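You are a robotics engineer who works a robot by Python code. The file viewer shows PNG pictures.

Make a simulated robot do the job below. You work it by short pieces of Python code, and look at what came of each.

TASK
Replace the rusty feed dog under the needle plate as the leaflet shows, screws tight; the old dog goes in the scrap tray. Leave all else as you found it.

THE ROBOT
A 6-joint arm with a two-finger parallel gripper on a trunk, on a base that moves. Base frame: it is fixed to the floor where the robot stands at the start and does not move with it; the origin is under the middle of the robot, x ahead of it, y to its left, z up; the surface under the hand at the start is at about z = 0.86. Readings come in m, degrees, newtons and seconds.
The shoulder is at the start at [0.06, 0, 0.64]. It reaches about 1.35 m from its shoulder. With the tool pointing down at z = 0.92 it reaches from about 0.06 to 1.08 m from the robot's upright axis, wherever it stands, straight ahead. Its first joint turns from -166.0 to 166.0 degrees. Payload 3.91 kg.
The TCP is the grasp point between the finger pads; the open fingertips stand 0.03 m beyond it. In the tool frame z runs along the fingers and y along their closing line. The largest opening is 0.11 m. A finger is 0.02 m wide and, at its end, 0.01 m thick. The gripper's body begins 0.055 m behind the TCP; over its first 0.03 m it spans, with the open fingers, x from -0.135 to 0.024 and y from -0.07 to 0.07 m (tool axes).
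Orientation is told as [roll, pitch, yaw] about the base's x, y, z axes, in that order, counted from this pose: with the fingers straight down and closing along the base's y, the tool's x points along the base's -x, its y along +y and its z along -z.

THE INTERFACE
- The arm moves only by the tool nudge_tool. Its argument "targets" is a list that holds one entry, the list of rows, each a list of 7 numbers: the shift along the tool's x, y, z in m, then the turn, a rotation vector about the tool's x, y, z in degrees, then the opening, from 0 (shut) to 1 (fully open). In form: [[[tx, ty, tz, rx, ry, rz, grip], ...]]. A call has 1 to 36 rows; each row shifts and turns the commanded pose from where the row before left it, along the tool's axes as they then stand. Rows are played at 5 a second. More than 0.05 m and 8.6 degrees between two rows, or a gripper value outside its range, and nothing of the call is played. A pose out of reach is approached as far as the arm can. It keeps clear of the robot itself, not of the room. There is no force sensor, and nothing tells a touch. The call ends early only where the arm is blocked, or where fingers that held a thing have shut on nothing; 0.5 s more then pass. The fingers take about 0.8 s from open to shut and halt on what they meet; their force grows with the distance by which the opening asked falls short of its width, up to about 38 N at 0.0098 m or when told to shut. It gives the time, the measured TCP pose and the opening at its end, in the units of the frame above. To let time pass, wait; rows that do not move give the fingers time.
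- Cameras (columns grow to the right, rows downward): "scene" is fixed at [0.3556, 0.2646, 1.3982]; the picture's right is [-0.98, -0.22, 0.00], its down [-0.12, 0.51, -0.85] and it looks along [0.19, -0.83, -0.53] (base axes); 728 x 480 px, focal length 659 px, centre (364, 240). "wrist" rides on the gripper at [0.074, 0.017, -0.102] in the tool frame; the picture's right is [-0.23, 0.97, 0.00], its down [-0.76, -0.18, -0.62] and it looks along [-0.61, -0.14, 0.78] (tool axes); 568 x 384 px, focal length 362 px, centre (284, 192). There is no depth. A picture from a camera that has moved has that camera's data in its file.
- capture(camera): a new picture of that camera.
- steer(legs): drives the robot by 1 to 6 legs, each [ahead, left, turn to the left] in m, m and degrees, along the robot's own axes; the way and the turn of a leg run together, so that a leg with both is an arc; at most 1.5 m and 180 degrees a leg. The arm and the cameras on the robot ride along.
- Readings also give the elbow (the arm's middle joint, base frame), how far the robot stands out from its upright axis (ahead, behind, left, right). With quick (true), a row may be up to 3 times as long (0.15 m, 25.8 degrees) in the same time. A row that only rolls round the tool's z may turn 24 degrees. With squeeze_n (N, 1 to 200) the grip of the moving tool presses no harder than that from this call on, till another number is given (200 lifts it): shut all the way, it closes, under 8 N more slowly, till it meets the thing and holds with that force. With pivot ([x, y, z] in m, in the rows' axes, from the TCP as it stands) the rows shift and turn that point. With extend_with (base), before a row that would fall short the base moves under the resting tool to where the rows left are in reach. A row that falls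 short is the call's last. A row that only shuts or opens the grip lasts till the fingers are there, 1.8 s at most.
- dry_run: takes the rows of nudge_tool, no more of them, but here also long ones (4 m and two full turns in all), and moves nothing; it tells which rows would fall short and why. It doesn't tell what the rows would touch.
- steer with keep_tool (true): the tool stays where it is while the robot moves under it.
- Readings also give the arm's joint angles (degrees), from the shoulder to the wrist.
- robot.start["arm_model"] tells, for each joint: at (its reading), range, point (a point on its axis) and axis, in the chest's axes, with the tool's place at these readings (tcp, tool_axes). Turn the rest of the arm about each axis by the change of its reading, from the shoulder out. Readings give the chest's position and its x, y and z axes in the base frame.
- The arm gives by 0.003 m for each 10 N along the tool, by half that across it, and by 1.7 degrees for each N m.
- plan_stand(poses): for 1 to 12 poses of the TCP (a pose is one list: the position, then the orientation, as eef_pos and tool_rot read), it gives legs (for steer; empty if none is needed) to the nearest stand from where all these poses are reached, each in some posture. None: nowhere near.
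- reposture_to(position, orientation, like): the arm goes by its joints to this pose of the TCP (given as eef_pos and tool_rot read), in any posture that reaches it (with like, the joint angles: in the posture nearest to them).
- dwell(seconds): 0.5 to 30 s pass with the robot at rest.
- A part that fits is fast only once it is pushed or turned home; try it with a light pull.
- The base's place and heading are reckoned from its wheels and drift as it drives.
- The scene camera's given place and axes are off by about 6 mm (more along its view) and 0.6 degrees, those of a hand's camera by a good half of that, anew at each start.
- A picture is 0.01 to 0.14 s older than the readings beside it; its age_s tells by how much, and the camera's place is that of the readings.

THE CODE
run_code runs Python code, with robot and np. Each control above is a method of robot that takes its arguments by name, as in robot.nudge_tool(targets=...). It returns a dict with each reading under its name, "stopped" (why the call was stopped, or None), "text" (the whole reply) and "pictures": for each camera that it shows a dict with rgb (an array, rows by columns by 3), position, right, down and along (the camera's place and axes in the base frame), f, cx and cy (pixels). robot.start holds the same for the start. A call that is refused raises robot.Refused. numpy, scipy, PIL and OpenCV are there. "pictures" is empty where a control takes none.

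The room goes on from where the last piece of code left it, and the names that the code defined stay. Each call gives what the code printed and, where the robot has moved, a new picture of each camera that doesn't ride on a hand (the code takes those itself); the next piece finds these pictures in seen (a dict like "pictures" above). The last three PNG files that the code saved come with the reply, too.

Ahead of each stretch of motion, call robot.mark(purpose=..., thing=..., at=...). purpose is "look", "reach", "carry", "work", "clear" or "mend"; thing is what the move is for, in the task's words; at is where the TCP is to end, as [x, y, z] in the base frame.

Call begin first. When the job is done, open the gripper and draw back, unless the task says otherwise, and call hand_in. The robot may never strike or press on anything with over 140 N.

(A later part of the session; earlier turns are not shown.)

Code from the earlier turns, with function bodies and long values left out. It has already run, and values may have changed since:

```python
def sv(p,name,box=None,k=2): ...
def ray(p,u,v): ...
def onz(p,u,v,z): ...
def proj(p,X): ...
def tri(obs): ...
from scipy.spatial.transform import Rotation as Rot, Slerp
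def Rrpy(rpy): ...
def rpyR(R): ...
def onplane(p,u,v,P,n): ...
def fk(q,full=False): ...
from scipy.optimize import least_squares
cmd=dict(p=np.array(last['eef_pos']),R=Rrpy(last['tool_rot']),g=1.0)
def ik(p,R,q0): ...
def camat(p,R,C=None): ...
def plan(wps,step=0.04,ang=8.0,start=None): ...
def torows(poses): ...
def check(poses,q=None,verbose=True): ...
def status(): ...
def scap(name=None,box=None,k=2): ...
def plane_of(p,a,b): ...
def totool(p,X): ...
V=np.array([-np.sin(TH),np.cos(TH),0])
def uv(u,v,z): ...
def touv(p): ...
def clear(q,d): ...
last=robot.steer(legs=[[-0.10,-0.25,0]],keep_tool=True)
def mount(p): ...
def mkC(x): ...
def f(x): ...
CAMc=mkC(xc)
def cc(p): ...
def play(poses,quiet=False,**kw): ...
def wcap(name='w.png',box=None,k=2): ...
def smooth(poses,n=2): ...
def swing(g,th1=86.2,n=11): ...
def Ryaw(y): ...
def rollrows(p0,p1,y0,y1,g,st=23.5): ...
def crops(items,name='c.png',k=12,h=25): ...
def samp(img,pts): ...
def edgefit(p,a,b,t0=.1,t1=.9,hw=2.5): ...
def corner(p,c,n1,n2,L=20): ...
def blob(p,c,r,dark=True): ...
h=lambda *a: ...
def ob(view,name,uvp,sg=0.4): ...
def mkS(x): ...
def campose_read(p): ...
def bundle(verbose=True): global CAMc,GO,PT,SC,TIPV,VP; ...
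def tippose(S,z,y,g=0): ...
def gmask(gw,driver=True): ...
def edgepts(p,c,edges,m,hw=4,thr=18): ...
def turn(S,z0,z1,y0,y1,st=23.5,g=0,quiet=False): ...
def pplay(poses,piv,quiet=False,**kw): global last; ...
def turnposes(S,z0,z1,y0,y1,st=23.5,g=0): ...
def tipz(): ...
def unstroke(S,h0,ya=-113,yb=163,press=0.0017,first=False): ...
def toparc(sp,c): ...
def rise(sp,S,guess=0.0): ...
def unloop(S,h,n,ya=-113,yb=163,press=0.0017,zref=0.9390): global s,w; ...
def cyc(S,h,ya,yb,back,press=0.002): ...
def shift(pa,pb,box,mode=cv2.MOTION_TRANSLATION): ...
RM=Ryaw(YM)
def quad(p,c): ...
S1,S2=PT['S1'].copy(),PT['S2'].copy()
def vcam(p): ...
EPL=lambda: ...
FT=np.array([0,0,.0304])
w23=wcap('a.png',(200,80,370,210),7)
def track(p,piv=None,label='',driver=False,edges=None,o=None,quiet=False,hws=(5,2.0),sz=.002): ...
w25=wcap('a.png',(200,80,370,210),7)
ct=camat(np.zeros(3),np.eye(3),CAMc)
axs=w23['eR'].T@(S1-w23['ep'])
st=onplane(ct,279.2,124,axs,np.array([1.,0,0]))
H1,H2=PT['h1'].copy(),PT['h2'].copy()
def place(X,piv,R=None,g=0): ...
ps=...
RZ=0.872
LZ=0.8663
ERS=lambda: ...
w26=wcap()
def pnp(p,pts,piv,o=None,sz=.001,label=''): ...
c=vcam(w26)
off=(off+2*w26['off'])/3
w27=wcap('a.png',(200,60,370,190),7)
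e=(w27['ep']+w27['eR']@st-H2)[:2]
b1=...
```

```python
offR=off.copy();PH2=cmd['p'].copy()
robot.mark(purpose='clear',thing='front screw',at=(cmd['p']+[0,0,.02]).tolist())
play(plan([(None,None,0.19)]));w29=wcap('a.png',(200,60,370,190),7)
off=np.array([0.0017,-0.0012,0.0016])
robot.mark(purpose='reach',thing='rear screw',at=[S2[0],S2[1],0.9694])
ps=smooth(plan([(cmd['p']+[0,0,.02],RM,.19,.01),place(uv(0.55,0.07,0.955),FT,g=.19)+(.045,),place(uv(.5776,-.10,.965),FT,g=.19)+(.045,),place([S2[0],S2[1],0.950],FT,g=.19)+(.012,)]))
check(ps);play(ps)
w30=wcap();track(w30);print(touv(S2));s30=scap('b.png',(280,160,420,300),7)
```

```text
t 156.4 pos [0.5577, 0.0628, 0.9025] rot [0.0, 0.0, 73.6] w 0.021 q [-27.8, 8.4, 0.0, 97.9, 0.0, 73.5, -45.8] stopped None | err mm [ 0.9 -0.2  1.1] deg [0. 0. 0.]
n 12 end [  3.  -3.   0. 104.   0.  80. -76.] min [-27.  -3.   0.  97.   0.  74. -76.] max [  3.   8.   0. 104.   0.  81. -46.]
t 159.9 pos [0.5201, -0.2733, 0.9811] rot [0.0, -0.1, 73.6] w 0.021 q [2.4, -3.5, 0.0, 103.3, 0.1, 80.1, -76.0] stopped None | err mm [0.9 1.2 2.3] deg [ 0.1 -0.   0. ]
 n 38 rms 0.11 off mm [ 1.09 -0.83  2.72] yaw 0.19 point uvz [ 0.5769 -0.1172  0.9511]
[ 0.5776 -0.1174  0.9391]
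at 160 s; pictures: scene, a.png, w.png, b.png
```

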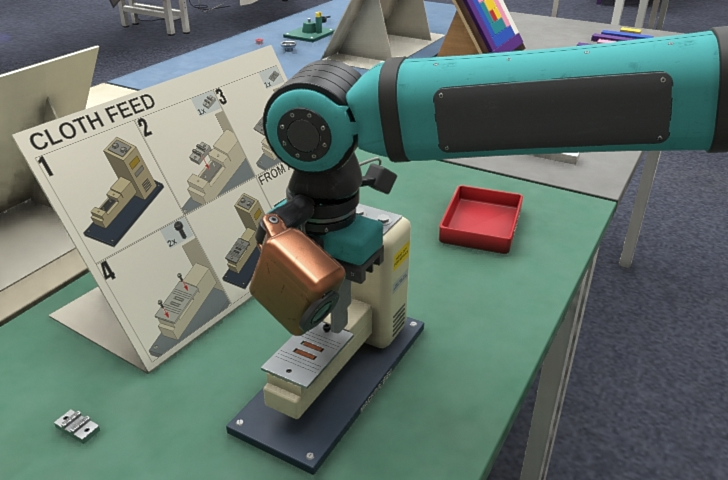

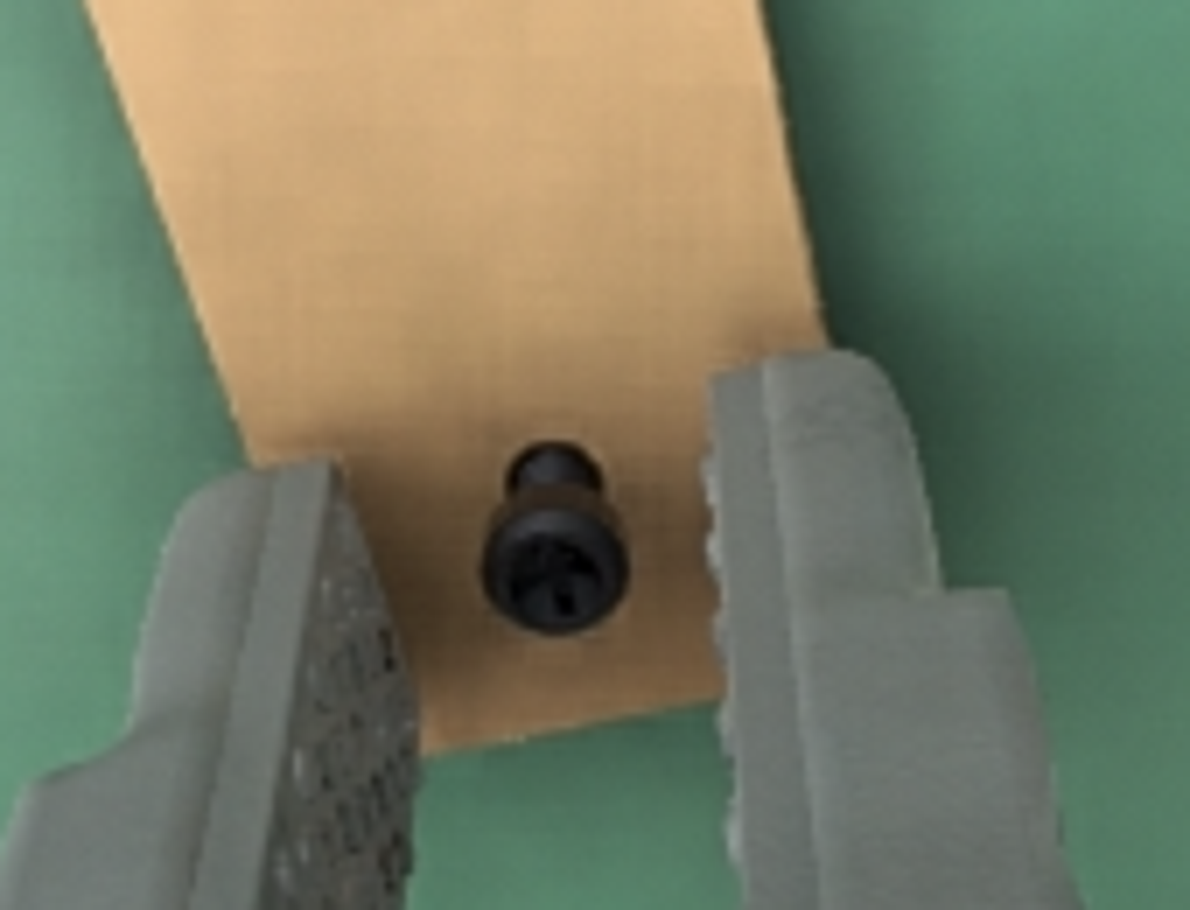

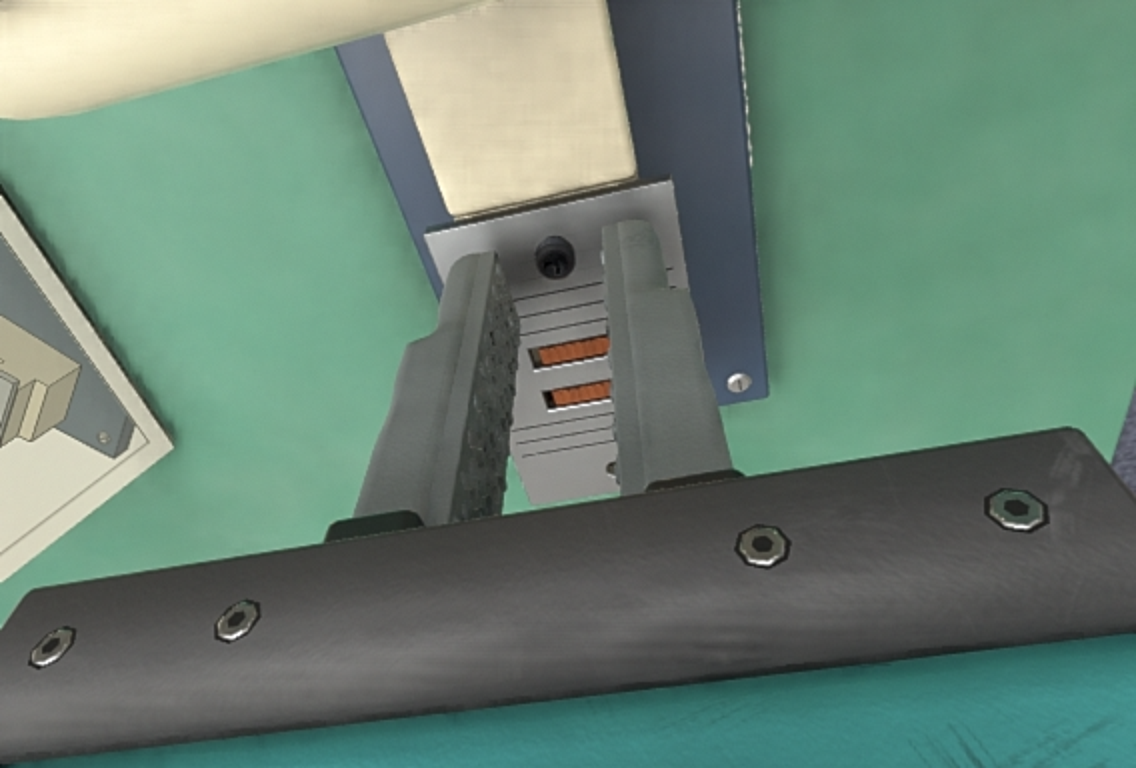

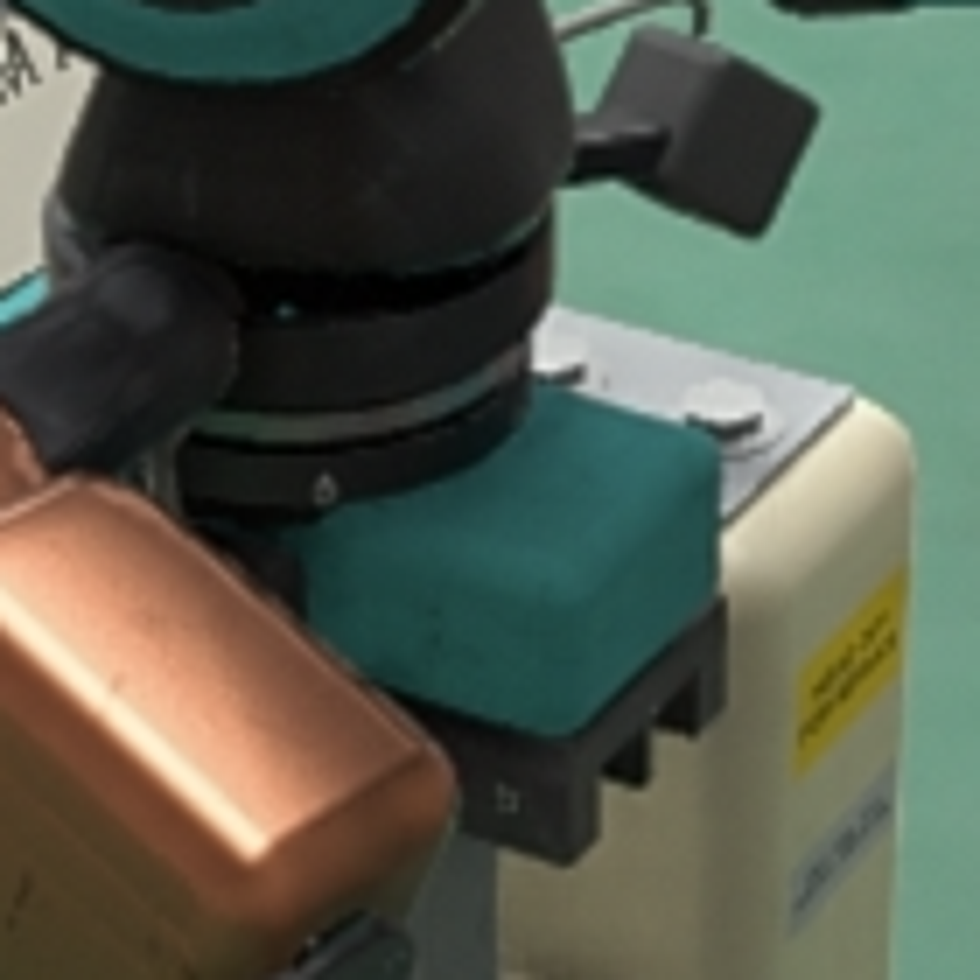

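```python
hd=onz(vcam(w30),277.6,129.7,0.9424);print(touv(hd))
off=np.array([0.0014,-0.0005,0.0021])
play(plan([place([(hd[0]+S2[0])/2,(hd[1]+S2[1])/2,0.9390],FT,g=.19)+(.007,)]))
w31=wcap(None);track(w31)
play(plan([(None,None,0.0)]))
w32=wcap('a.png',(200,80,370,210),7);track(w32)
robot.mark(purpose='carry',thing='rear screw',at=(H1+[0,0,.036]).tolist())
play(plan([(cmd['p']+[0,0,.004],RM,0,0.002)]))
w33=wcap('b.png',(200,80,370,210),7);track(w33)
```

```text
[ 0.5779 -0.1173  0.9424]
t 160.7 pos [0.5213, -0.2752, 0.9686] rot [0.0, -0.1, 73.6] w 0.021 q [2.5, -3.4, 0.0, 104.3, 0.1, 78.9, -76.1] stopped None | err mm [ 1.6 -0.   1.3] deg [ 0.1 -0.   0. ]
 n 37 rms 0.15 off mm [ 0.91 -1.14  2.69] yaw 0.19 point uvz [ 0.5775 -0.1181  0.9396]
t 161.9 pos [0.5214, -0.2752, 0.9685] rot [0.0, -0.1, 73.6] w 0.0081 q [2.5, -3.4, 0.0, 104.3, 0.1, 78.9, -76.1] stopped None | err mm [ 1.7 -0.   1.2] deg [ 0.1 -0.   0. ]
 n 9 rms 0.08 off mm [ 1.1  -0.44  1.61] yaw 0.03 point uvz [ 0.5774 -0.1174  0.9385]
t 162.7 pos [0.5209, -0.2755, 0.972] rot [0.1, -0.1, 73.6] w 0.0081 q [2.5, -3.4, 0.0, 103.9, 0.1, 79.4, -76.1] stopped None | err mm [ 1.2 -0.3  0.7] deg [0.1 0.1 0. ]
 n 9 rms 0.16 off mm [ 1.   -0.42  1.37] yaw -0.02 point uvz [ 0.5773 -0.1174  0.9423]
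at 163 s; pictures: scene, a.png, b.png
```

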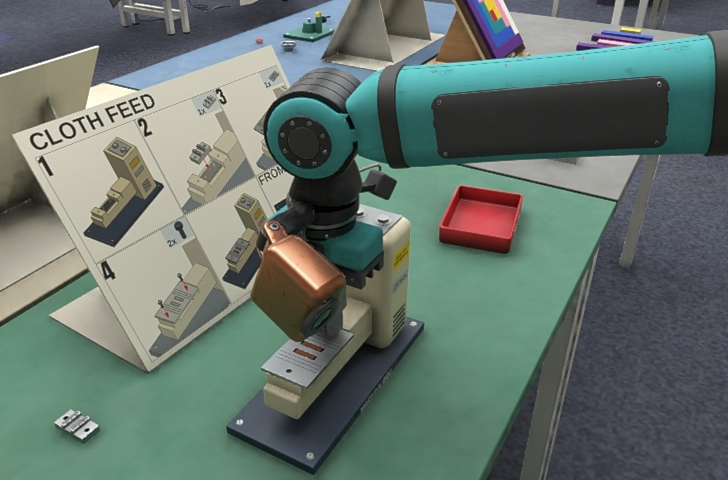

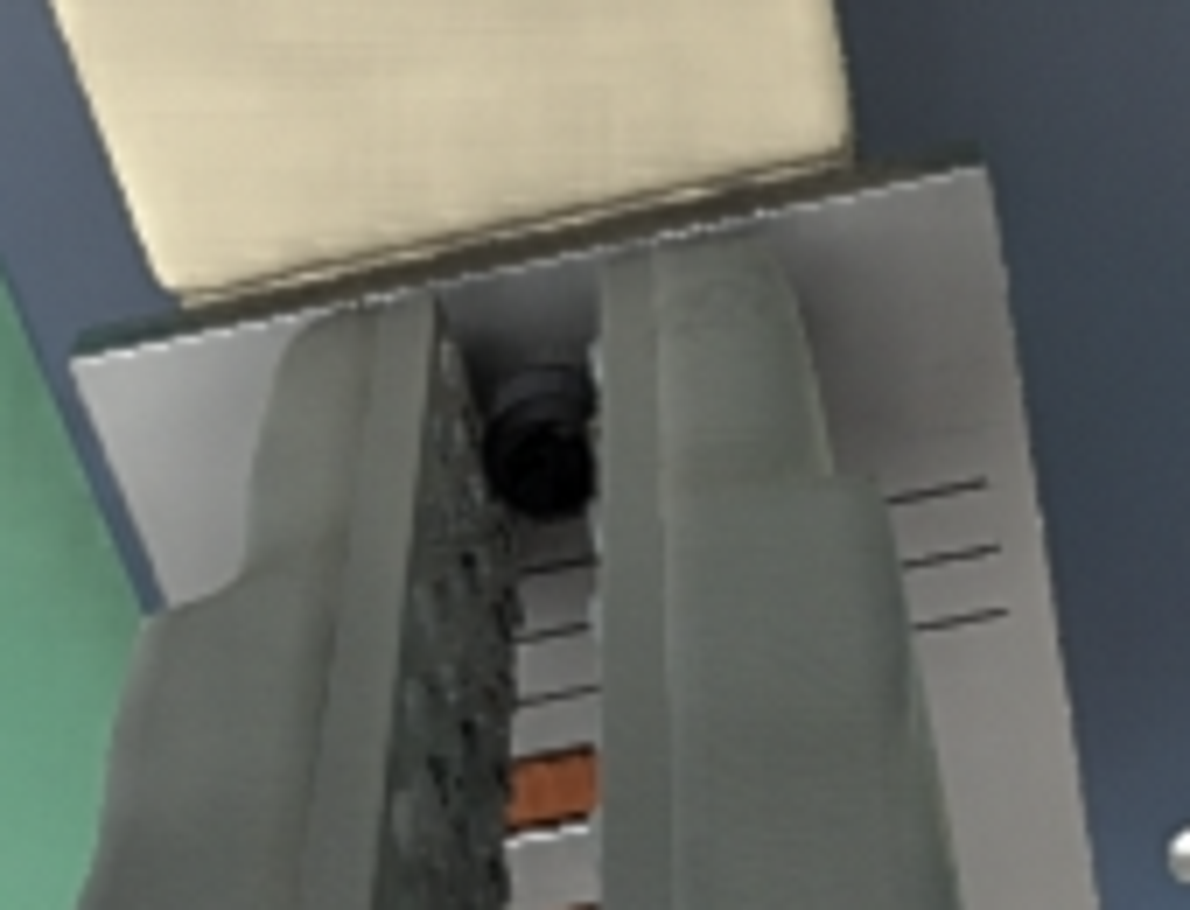

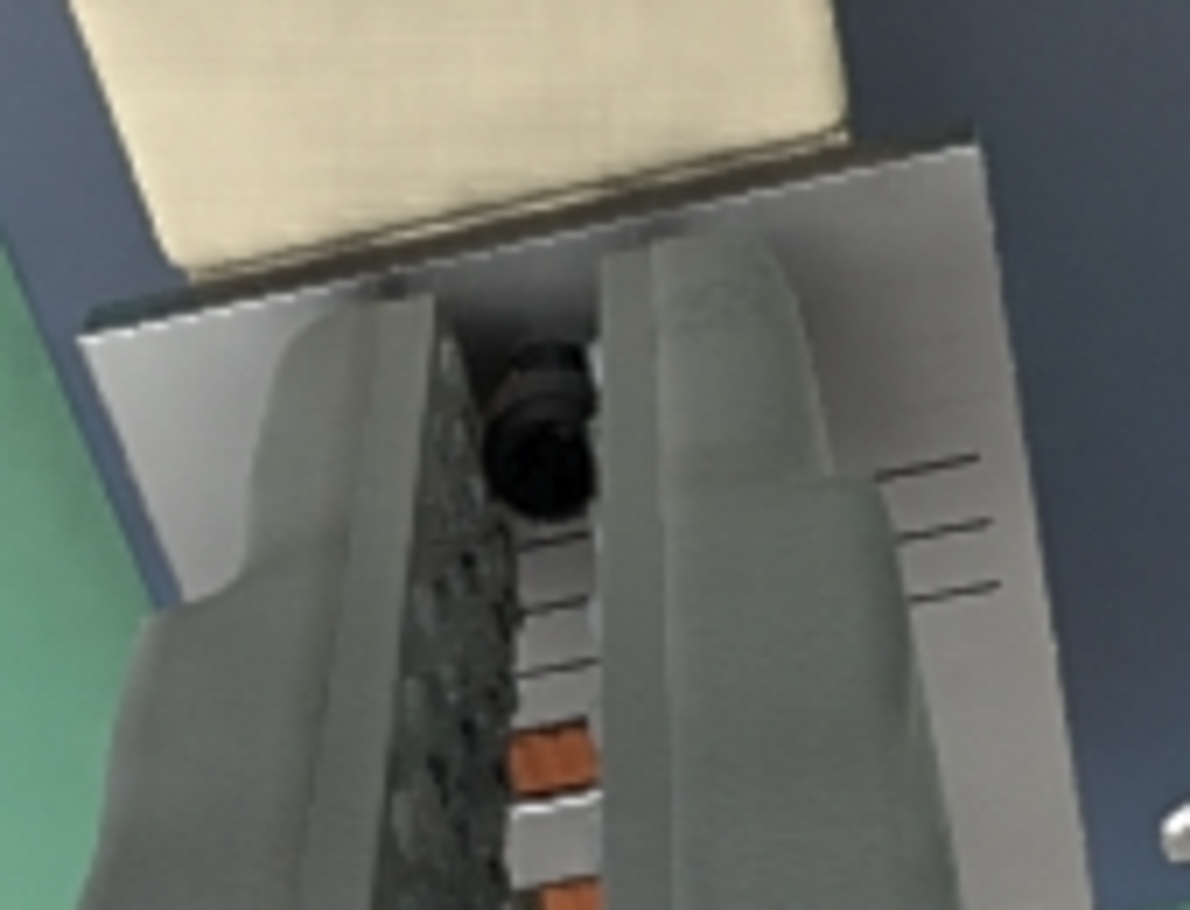

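```python
offM=off.copy();st=np.array([-0.0002,-0.0002,0.0422]);p0=cmd['p'].copy();off=offR.copy()
ps=plan([(p0+[0,0,.014],RM,0,0.005)]);n0=len(ps)
ps=plan([(p0+[0,0,.014],RM,0,0.005),(p0+[0,0,.026]+V*.004,RM,0,0.013),place(uv(0.56,0.03,0.955),st)+(0.04,),place(H1+[0,0,.028]-V*.01,st)+(0.04,),place(H1+[0,0,.004],st)+(0.012,)])
ps=ps[:n0]+smooth(ps)[n0:]
check(ps);play(ps)
UA,UB=.4991,.5353
ERS=lambda:[(uv(UA,.064,RZ),uv(UA,.1633,RZ)),(uv(UB,.064,RZ),uv(UB,.1633,RZ)),(uv(UA,.1633,RZ),uv(UB,.1633,RZ)),(uv(UA,.175,LZ),uv(UA,.2342,LZ)),(uv(UB,.175,LZ),uv(UB,.2342,LZ))]
w34=wcap();sv(w34,'a.png',(200,60,370,190),7);track(w34,st,edges=ERS(),sz=.0005);print(touv(H1))
```

```text
n 15 end [-25.   6.   0. 100.   0.  74. -48.] min [-25.  -3.   0.  99.   0.  74. -76.] max [  3.   6.   0. 104.   0.  82. -48.]
t 166.8 pos [0.5468, 0.0287, 0.9141] rot [0.1, 0.0, 73.6] w 0.0081 q [-25.4, 5.9, 0.0, 99.8, 0.0, 74.2, -48.2] stopped None | err mm [0.1 0.4 3.1] deg [0.  0.1 0. ]
 n 28 rms 0.11 off mm [ 0.76 -1.35  2.31] yaw 0.01 point uvz [0.5178 0.1806 0.8711]
[0.5174 0.1811 0.8664]
at 167 s; pictures: scene, w.png, a.png
```

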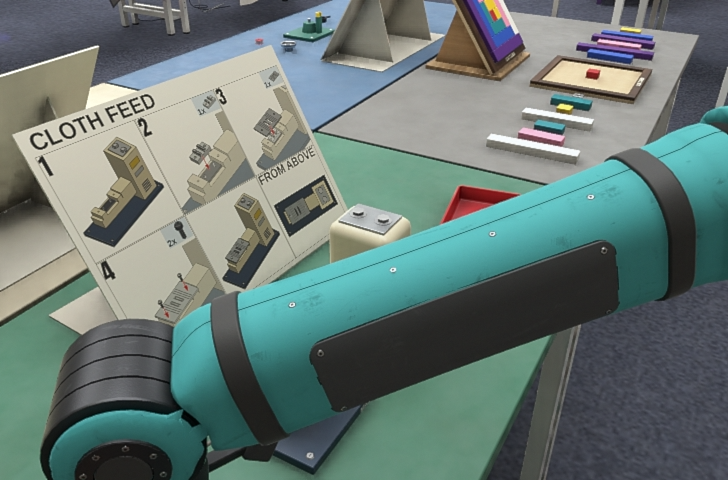

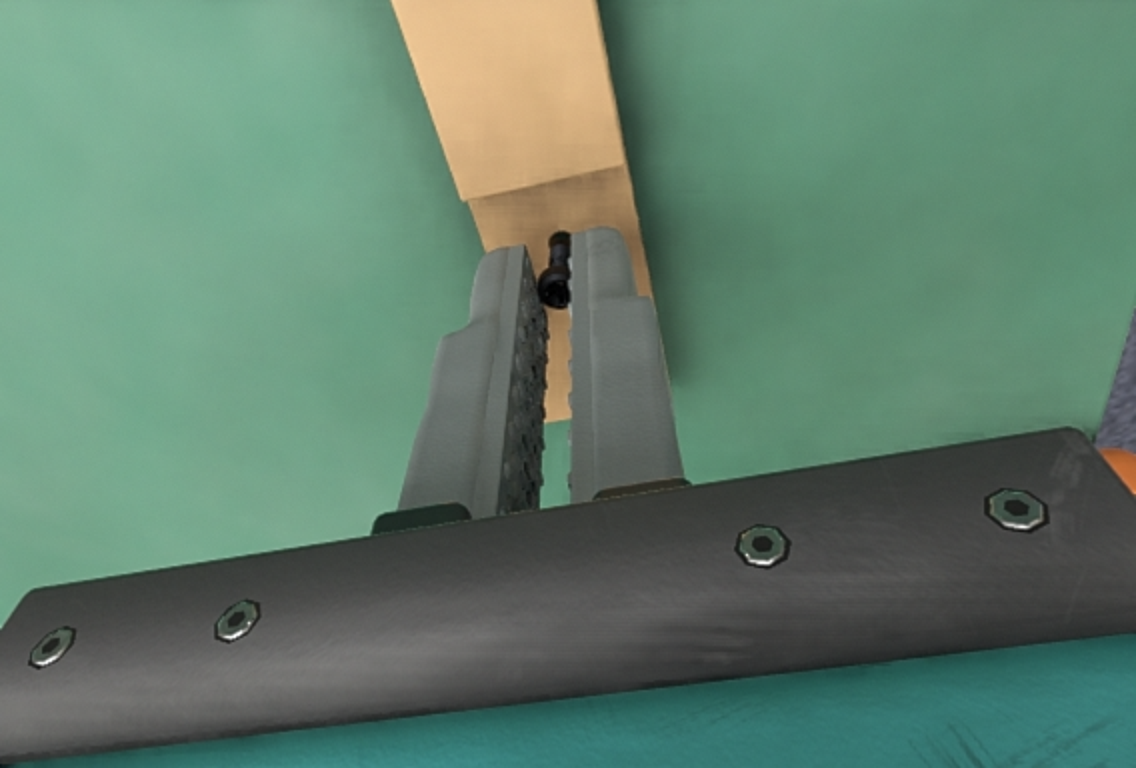

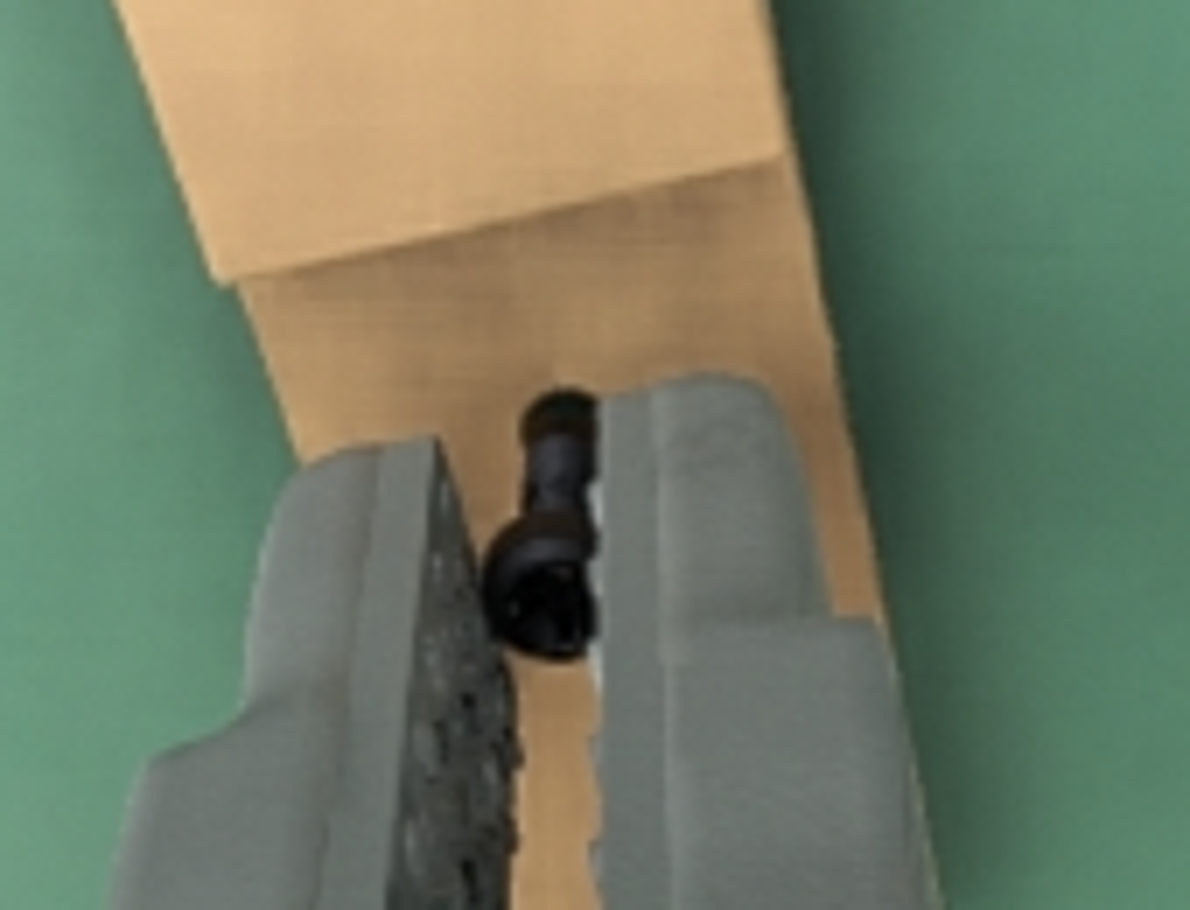

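```python
st=np.array([0.0001,0.0,0.0422]);off=np.array([0.0006,-0.0010,0.002])
play(plan([place([H1[0],H1[1],0.8670],st)+(0.0025,)]))
w=wcap(None);track(w,st,edges=ERS(),sz=.0005);e=(w['ep']+w['eR']@st-H1)[:2];print(e)
if np.linalg.norm(e)<0.0012:
    off[:2]+=e*.6
    play(plan([place([H1[0],H1[1],0.8600],st)+(0.0025,)]))
    w35=wcap('b.png',(200,60,370,190),7);track(w35,st,edges=ERS(),sz=.0005)
```

```text
t 167.5 pos [0.5478, 0.0281, 0.9093] rot [0.1, 0.0, 73.6] w 0.0081 q [-25.4, 6.0, 0.0, 100.1, 0.0, 73.8, -48.2] stopped None | err mm [ 0.9 -0.6  2.1] deg [0.  0.1 0. ]
 n 27 rms 0.12 off mm [ 0.54 -1.64  2.19] yaw 0.13 point uvz [0.5175 0.1805 0.8672]
[-0.0001 -0.0006]
t 168.4 pos [0.548, 0.0281, 0.9026] rot [0.1, 0.0, 73.6] w 0.0081 q [-25.4, 6.1, 0.0, 100.7, 0.0, 73.1, -48.2] stopped None | err mm [ 1.1 -1.   2.4] deg [0.  0.1 0. ]
 n 27 rms 0.15 off mm [ 0.46 -1.68  2.39] yaw 0.14 point uvz [0.5174 0.1808 0.8604]
at 168 s; pictures: scene, b.png
```

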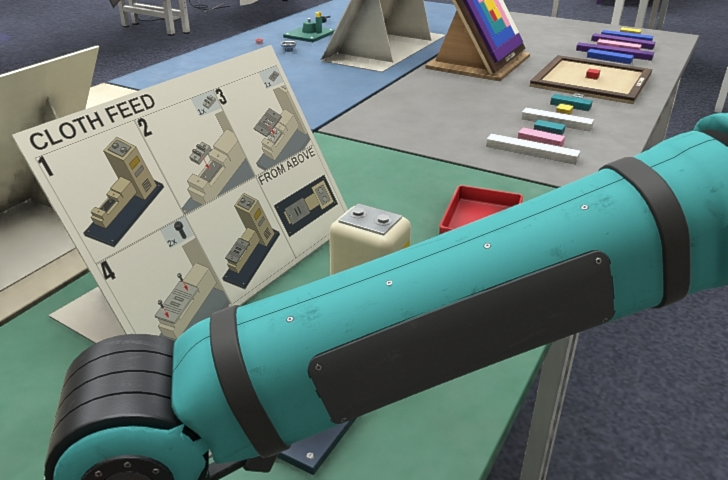

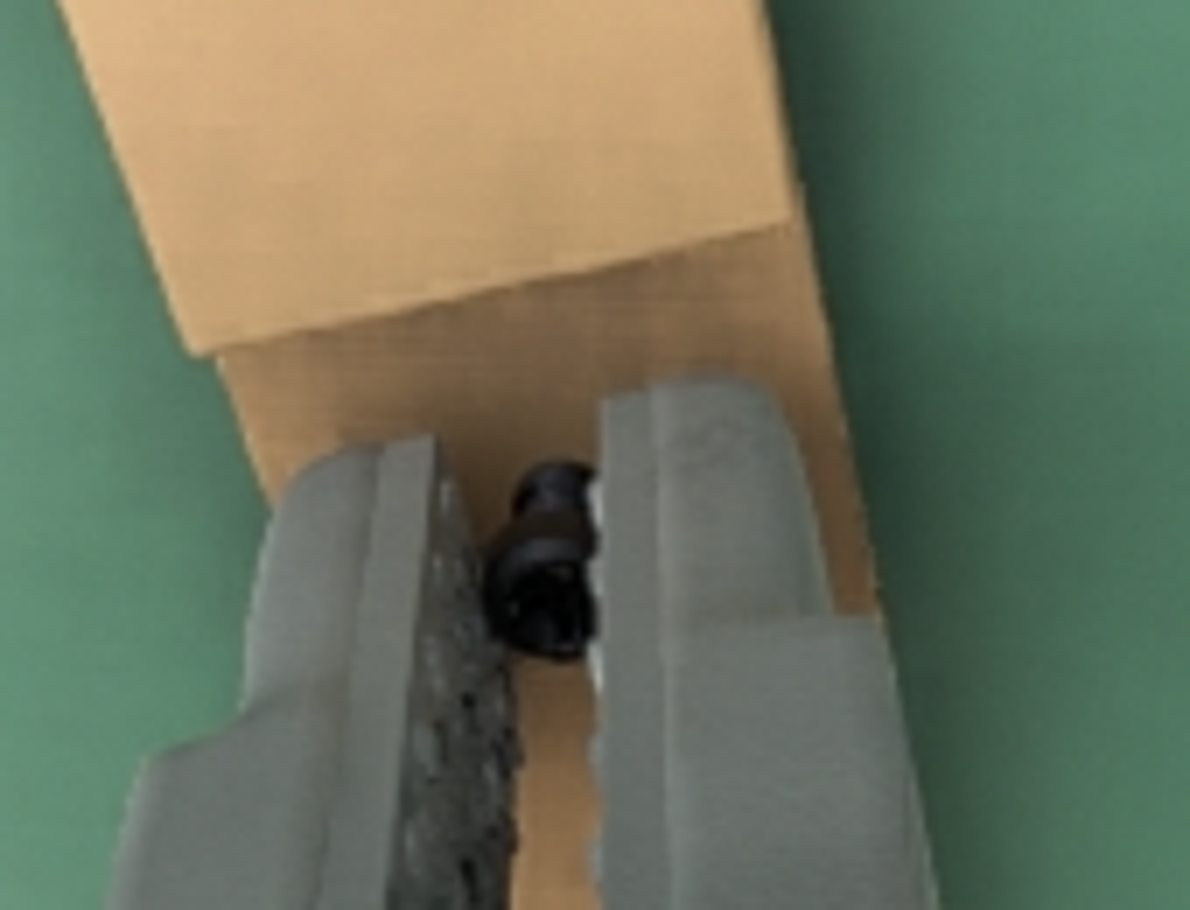

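```python
offR1=off.copy();PH1=cmd['p'].copy()
robot.mark(purpose='clear',thing='rear screw',at=(cmd['p']+[0,0,.02]).tolist())
play(plan([(None,None,0.19)]));w36=wcap('a.png',(200,60,370,230),6)
off=np.array([0.0011,-0.0007,0.0014]);PC=uv(.5776,-.0814,.9374)
robot.mark(purpose='reach',thing='needle plate',at=[PC[0],PC[1],0.960])
ps=smooth(plan([(cmd['p']+[0,0,.02],RM,.19,.01),place(uv(0.55,0.06,0.955),FT,g=.5)+(.045,),place(uv(.5776,-.07,.962),FT,g=.65)+(.045,),place(PC+[0,0,.008],FT,g=.65)+(.012,)]))
play(ps)
w37=wcap(None);track(w37)
play(plan([place(PC+[0,0,-.008],FT,g=.65)+(.008,)]))
w38=wcap();track(w38)
```

```text
t 169.2 pos [0.5479, 0.0285, 0.9026] rot [0.1, 0.1, 73.6] w 0.0213 q [-25.5, 6.2, 0.0, 100.6, 0.0, 73.1, -48.1] stopped None | err mm [ 1.  -0.6  2.4] deg [-0.1  0.1 -0. ]
t 172.8 pos [0.5308, -0.2403, 0.9742] rot [0.0, -0.3, 73.8] w 0.0715 q [-0.9, -2.6, 0.0, 102.7, 0.3, 79.6, -72.9] stopped None | err mm [ 0.8  0.2 -0.2] deg [ 0.3 -0.1  0.2]
 n 96 rms 0.16 off mm [ 0.79 -0.86  1.37] yaw 0.32 point uvz [ 0.5773 -0.0816  0.9454]
t 173.7 pos [0.5304, -0.2403, 0.9603] rot [0.0, -0.3, 73.8] w 0.0715 q [-0.9, -2.4, 0.0, 104.2, 0.3, 78.0, -72.9] stopped None | err mm [0.4 0.2 1.9] deg [ 0.3 -0.1  0.2]
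 n 93 rms 0.18 off mm [ 0.63 -1.    1.61] yaw 0.31 point uvz [ 0.5772 -0.0818  0.9296]
at 174 s; pictures: scene, a.png, w.png
```

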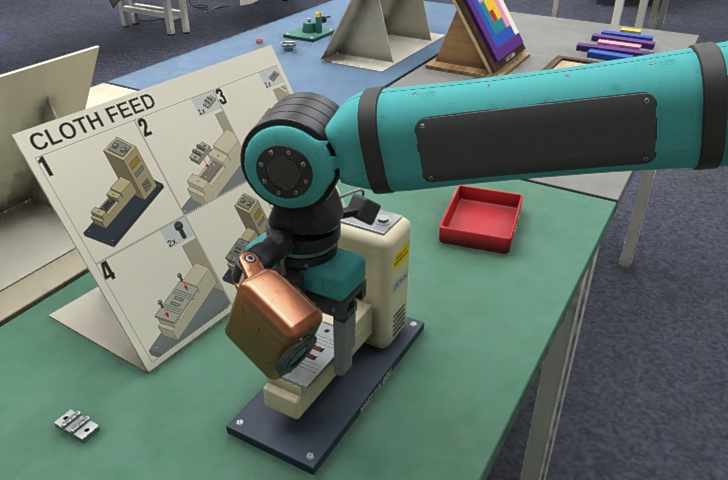

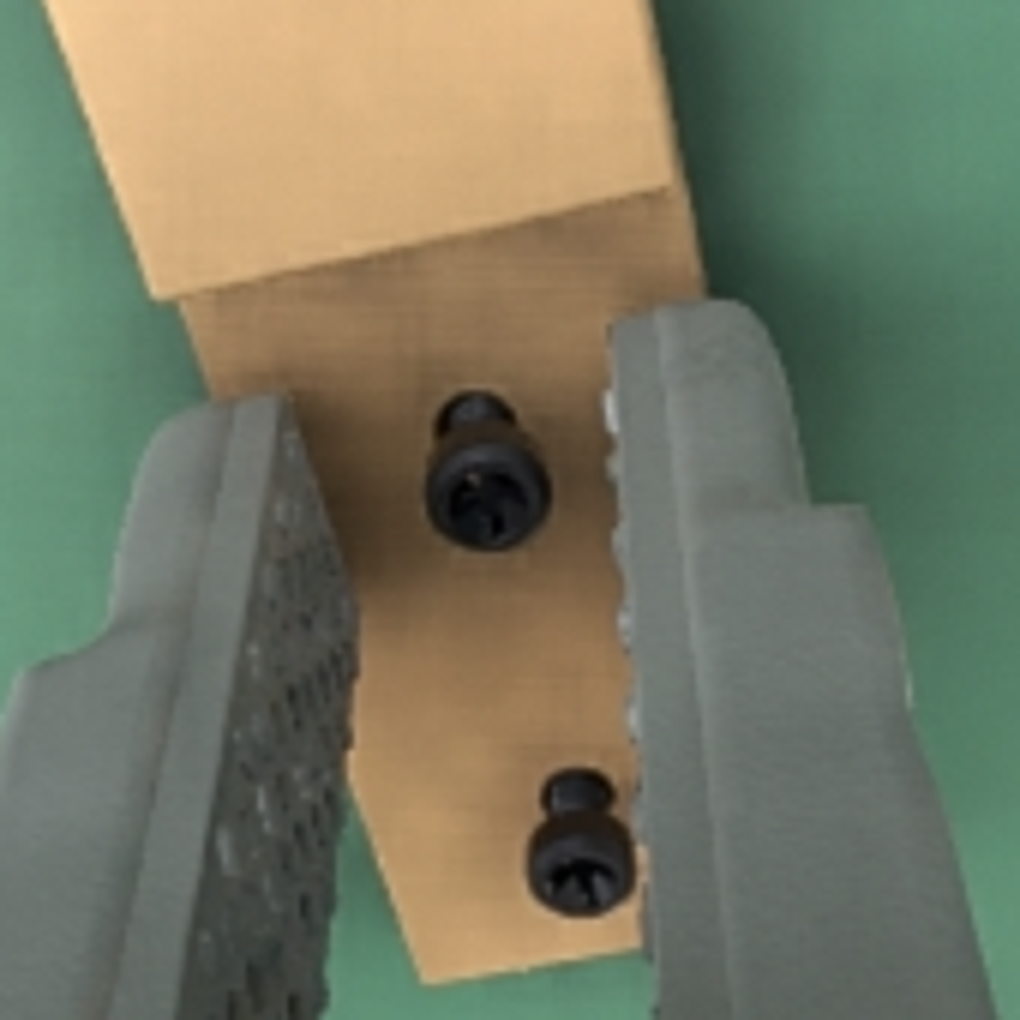

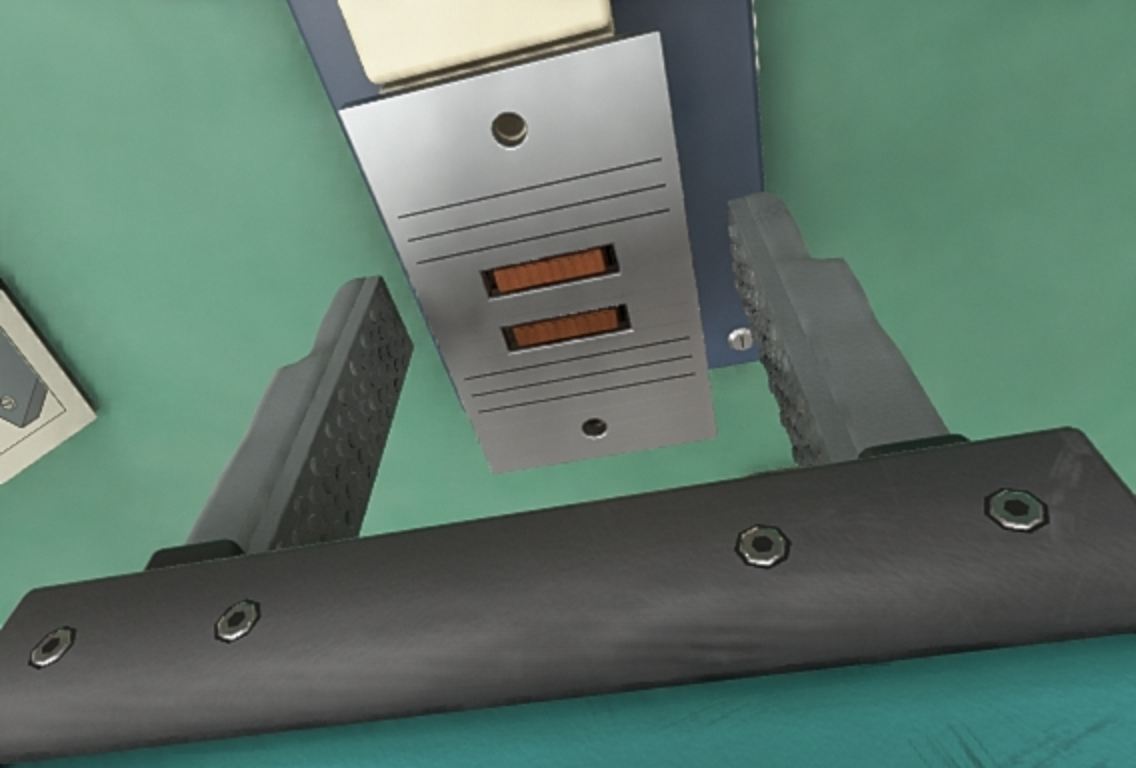

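```python
PPL=cmd['p'].copy()
play(plan([(None,None,0.0)]),squeeze_n=25)
w39=wcap('a.png');track(w39)
BL=uv(.5172,.1137,RZ)
robot.mark(purpose='carry',thing='needle plate',at=(BL+[0,0,.025]).tolist())
play(plan([(cmd['p']+[0,0,.012],RM,0,0.004)]))
w40=wcap()
```

```text
t 175.0 pos [0.5302, -0.2401, 0.9603] rot [0.0, 0.1, 73.8] w 0.0559 q [-1.1, -2.4, 0.0, 104.2, -0.1, 78.1, -72.6] stopped None | err mm [0.2 0.4 1.9] deg [-0.1  0.   0.2]
 n 76 rms 0.15 off mm [ 0.64 -1.44  1.48] yaw 0.41 point uvz [ 0.5774 -0.0822  0.9295]
t 176.1 pos [0.5296, -0.2404, 0.973] rot [0.0, 0.2, 73.8] w 0.0559 q [-1.1, -2.6, 0.0, 103.1, -0.2, 79.3, -72.7] stopped None | err mm [-0.4  0.1  2.6] deg [-0.2  0.1  0.2]
at 176 s; pictures: scene, a.png, w.png
```

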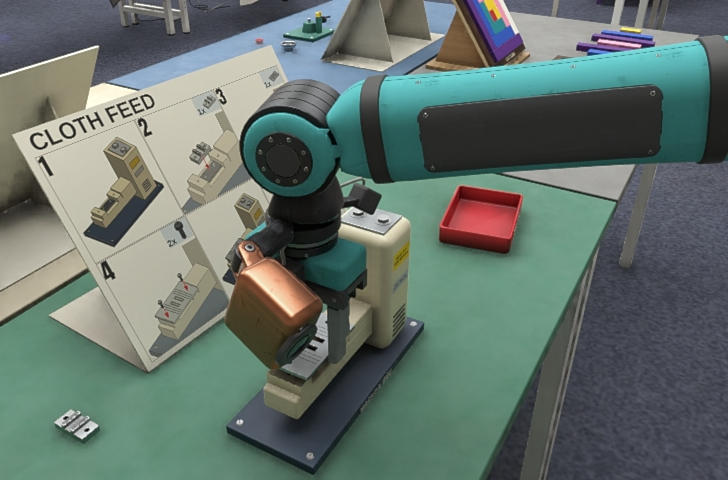

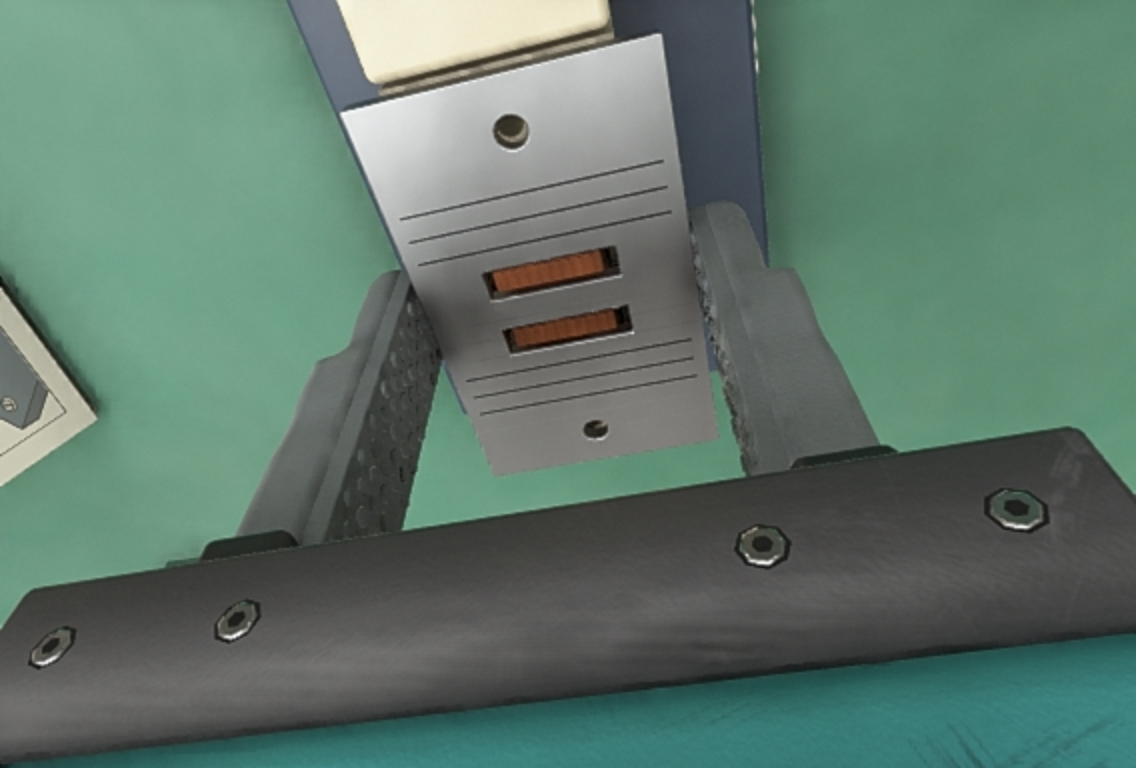

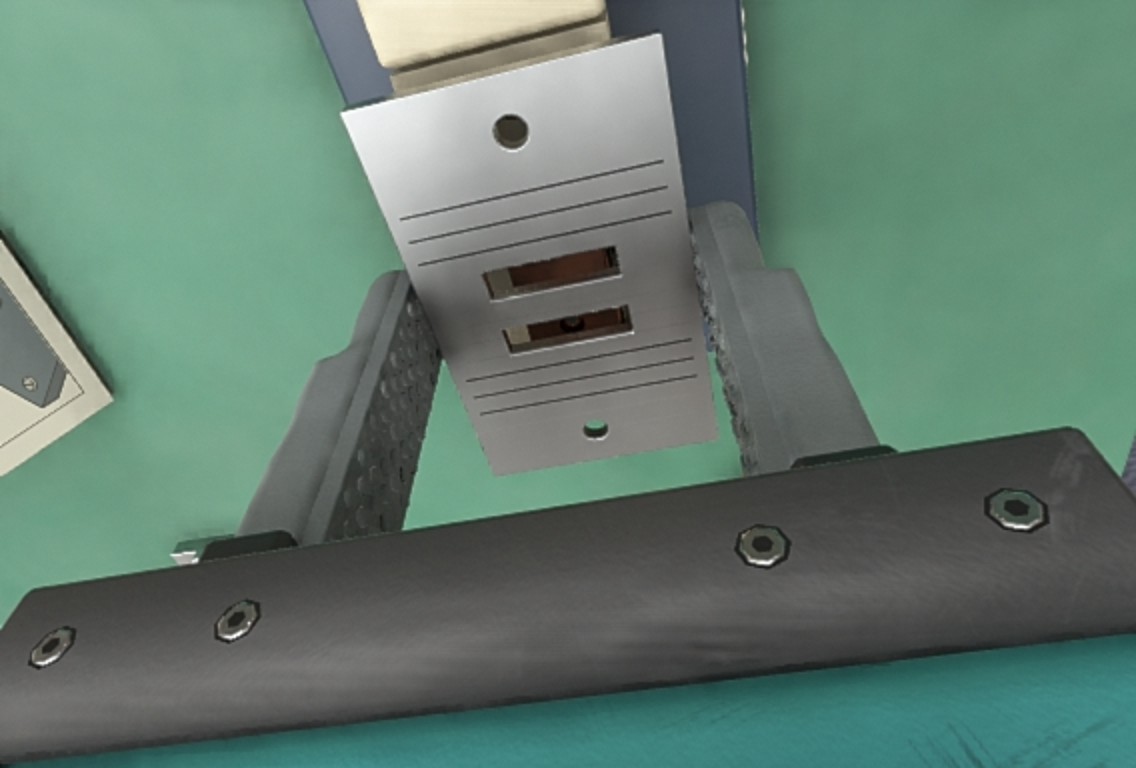

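```python
pb=np.array([-0.0008,0,0.0255]);off=np.array([0.0006,-0.0011,0.002])
ps=smooth(plan([(cmd['p']+[0,0,.014]+V*.02,RM,0,.025),place(uv(0.545,0.055,0.955),pb)+(.04,),place(BL+[0,0,.025],pb)+(.035,),place(BL+[0,0,.004],pb)+(.012,)]))
ps+=plan([place(BL,pb)+(.002,)],start=dict(p=ps[-1][0],R=RM,g=0))
play(ps);w41=wcap();print(touv(np.array(last['eef_pos'])))
```

```text
t 178.7 pos [0.5278, -0.0358, 0.8993] rot [0.0, 0.0, 73.8] w 0.0559 q [-20.8, 2.1, 0.0, 105.8, 0.0, 71.9, -53.0] stopped None | err mm [0.4 0.8 3.8] deg [0.  0.  0.2]
[0.5164 0.1147 0.8993]
at 179 s; pictures: scene, w.png
```

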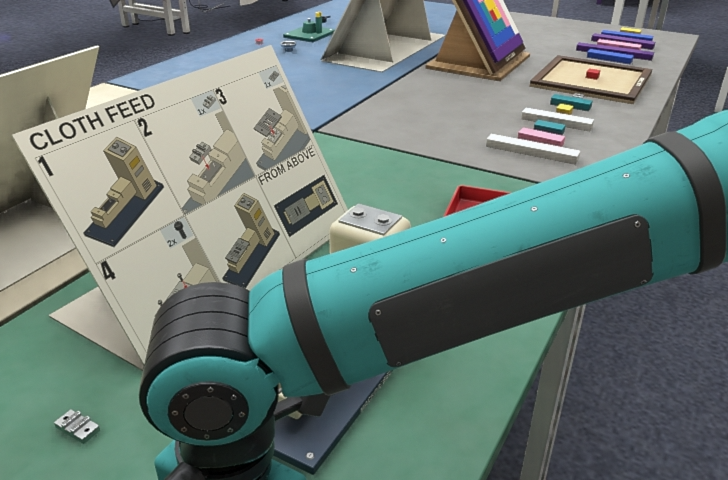

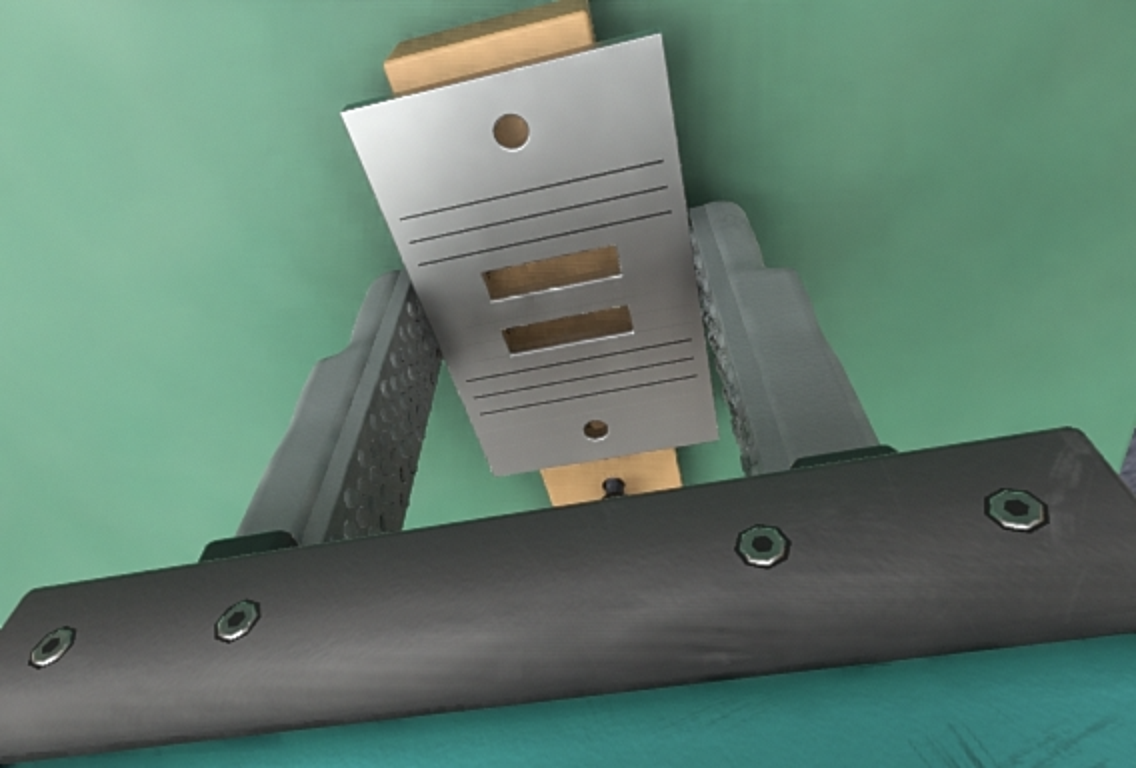

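```python
PBL=cmd['p'].copy()
robot.mark(purpose='clear',thing='needle plate',at=(cmd['p']+[0,0,.02]).tolist())
play(plan([(None,None,0.63)]));w42=wcap('a.png',k=1.5)
off=np.array([0.0008,-0.0009,0.0015])
robot.mark(purpose='reach',thing='rusty feed dog',at=[PC[0],PC[1],0.957])
ps=smooth(plan([(cmd['p']+[0,0,.025],RM,.63,.013),place(uv(0.54,0.06,0.95),FT,g=.55)+(.04,),place(uv(.5776,-.06,.968),FT,g=.45)+(.045,),place(PC+[0,0,.014],FT,g=.42)+(.014,)]))
play(ps)
w43=wcap();s43=scap('b.png',(260,310,370,400),10)
```

```text
t 179.7 pos [0.5286, -0.0364, 0.8979] rot [0.1, 0.0, 73.8] w 0.0696 q [-20.8, 2.1, 0.0, 105.9, 0.0, 71.8, -53.0] stopped None | err mm [1.2 0.2 2.4] deg [0.  0.1 0.2]
t 182.4 pos [0.5305, -0.2423, 0.9824] rot [0.0, 0.1, 73.8] w 0.0459 q [-0.9, -2.6, 0.0, 102.1, -0.1, 80.4, -72.9] stopped None | err mm [ 0.2 -2.   2.1] deg [-0.1  0.   0.2]
at 182 s; pictures: scene, a.png, w.png, b.png
```

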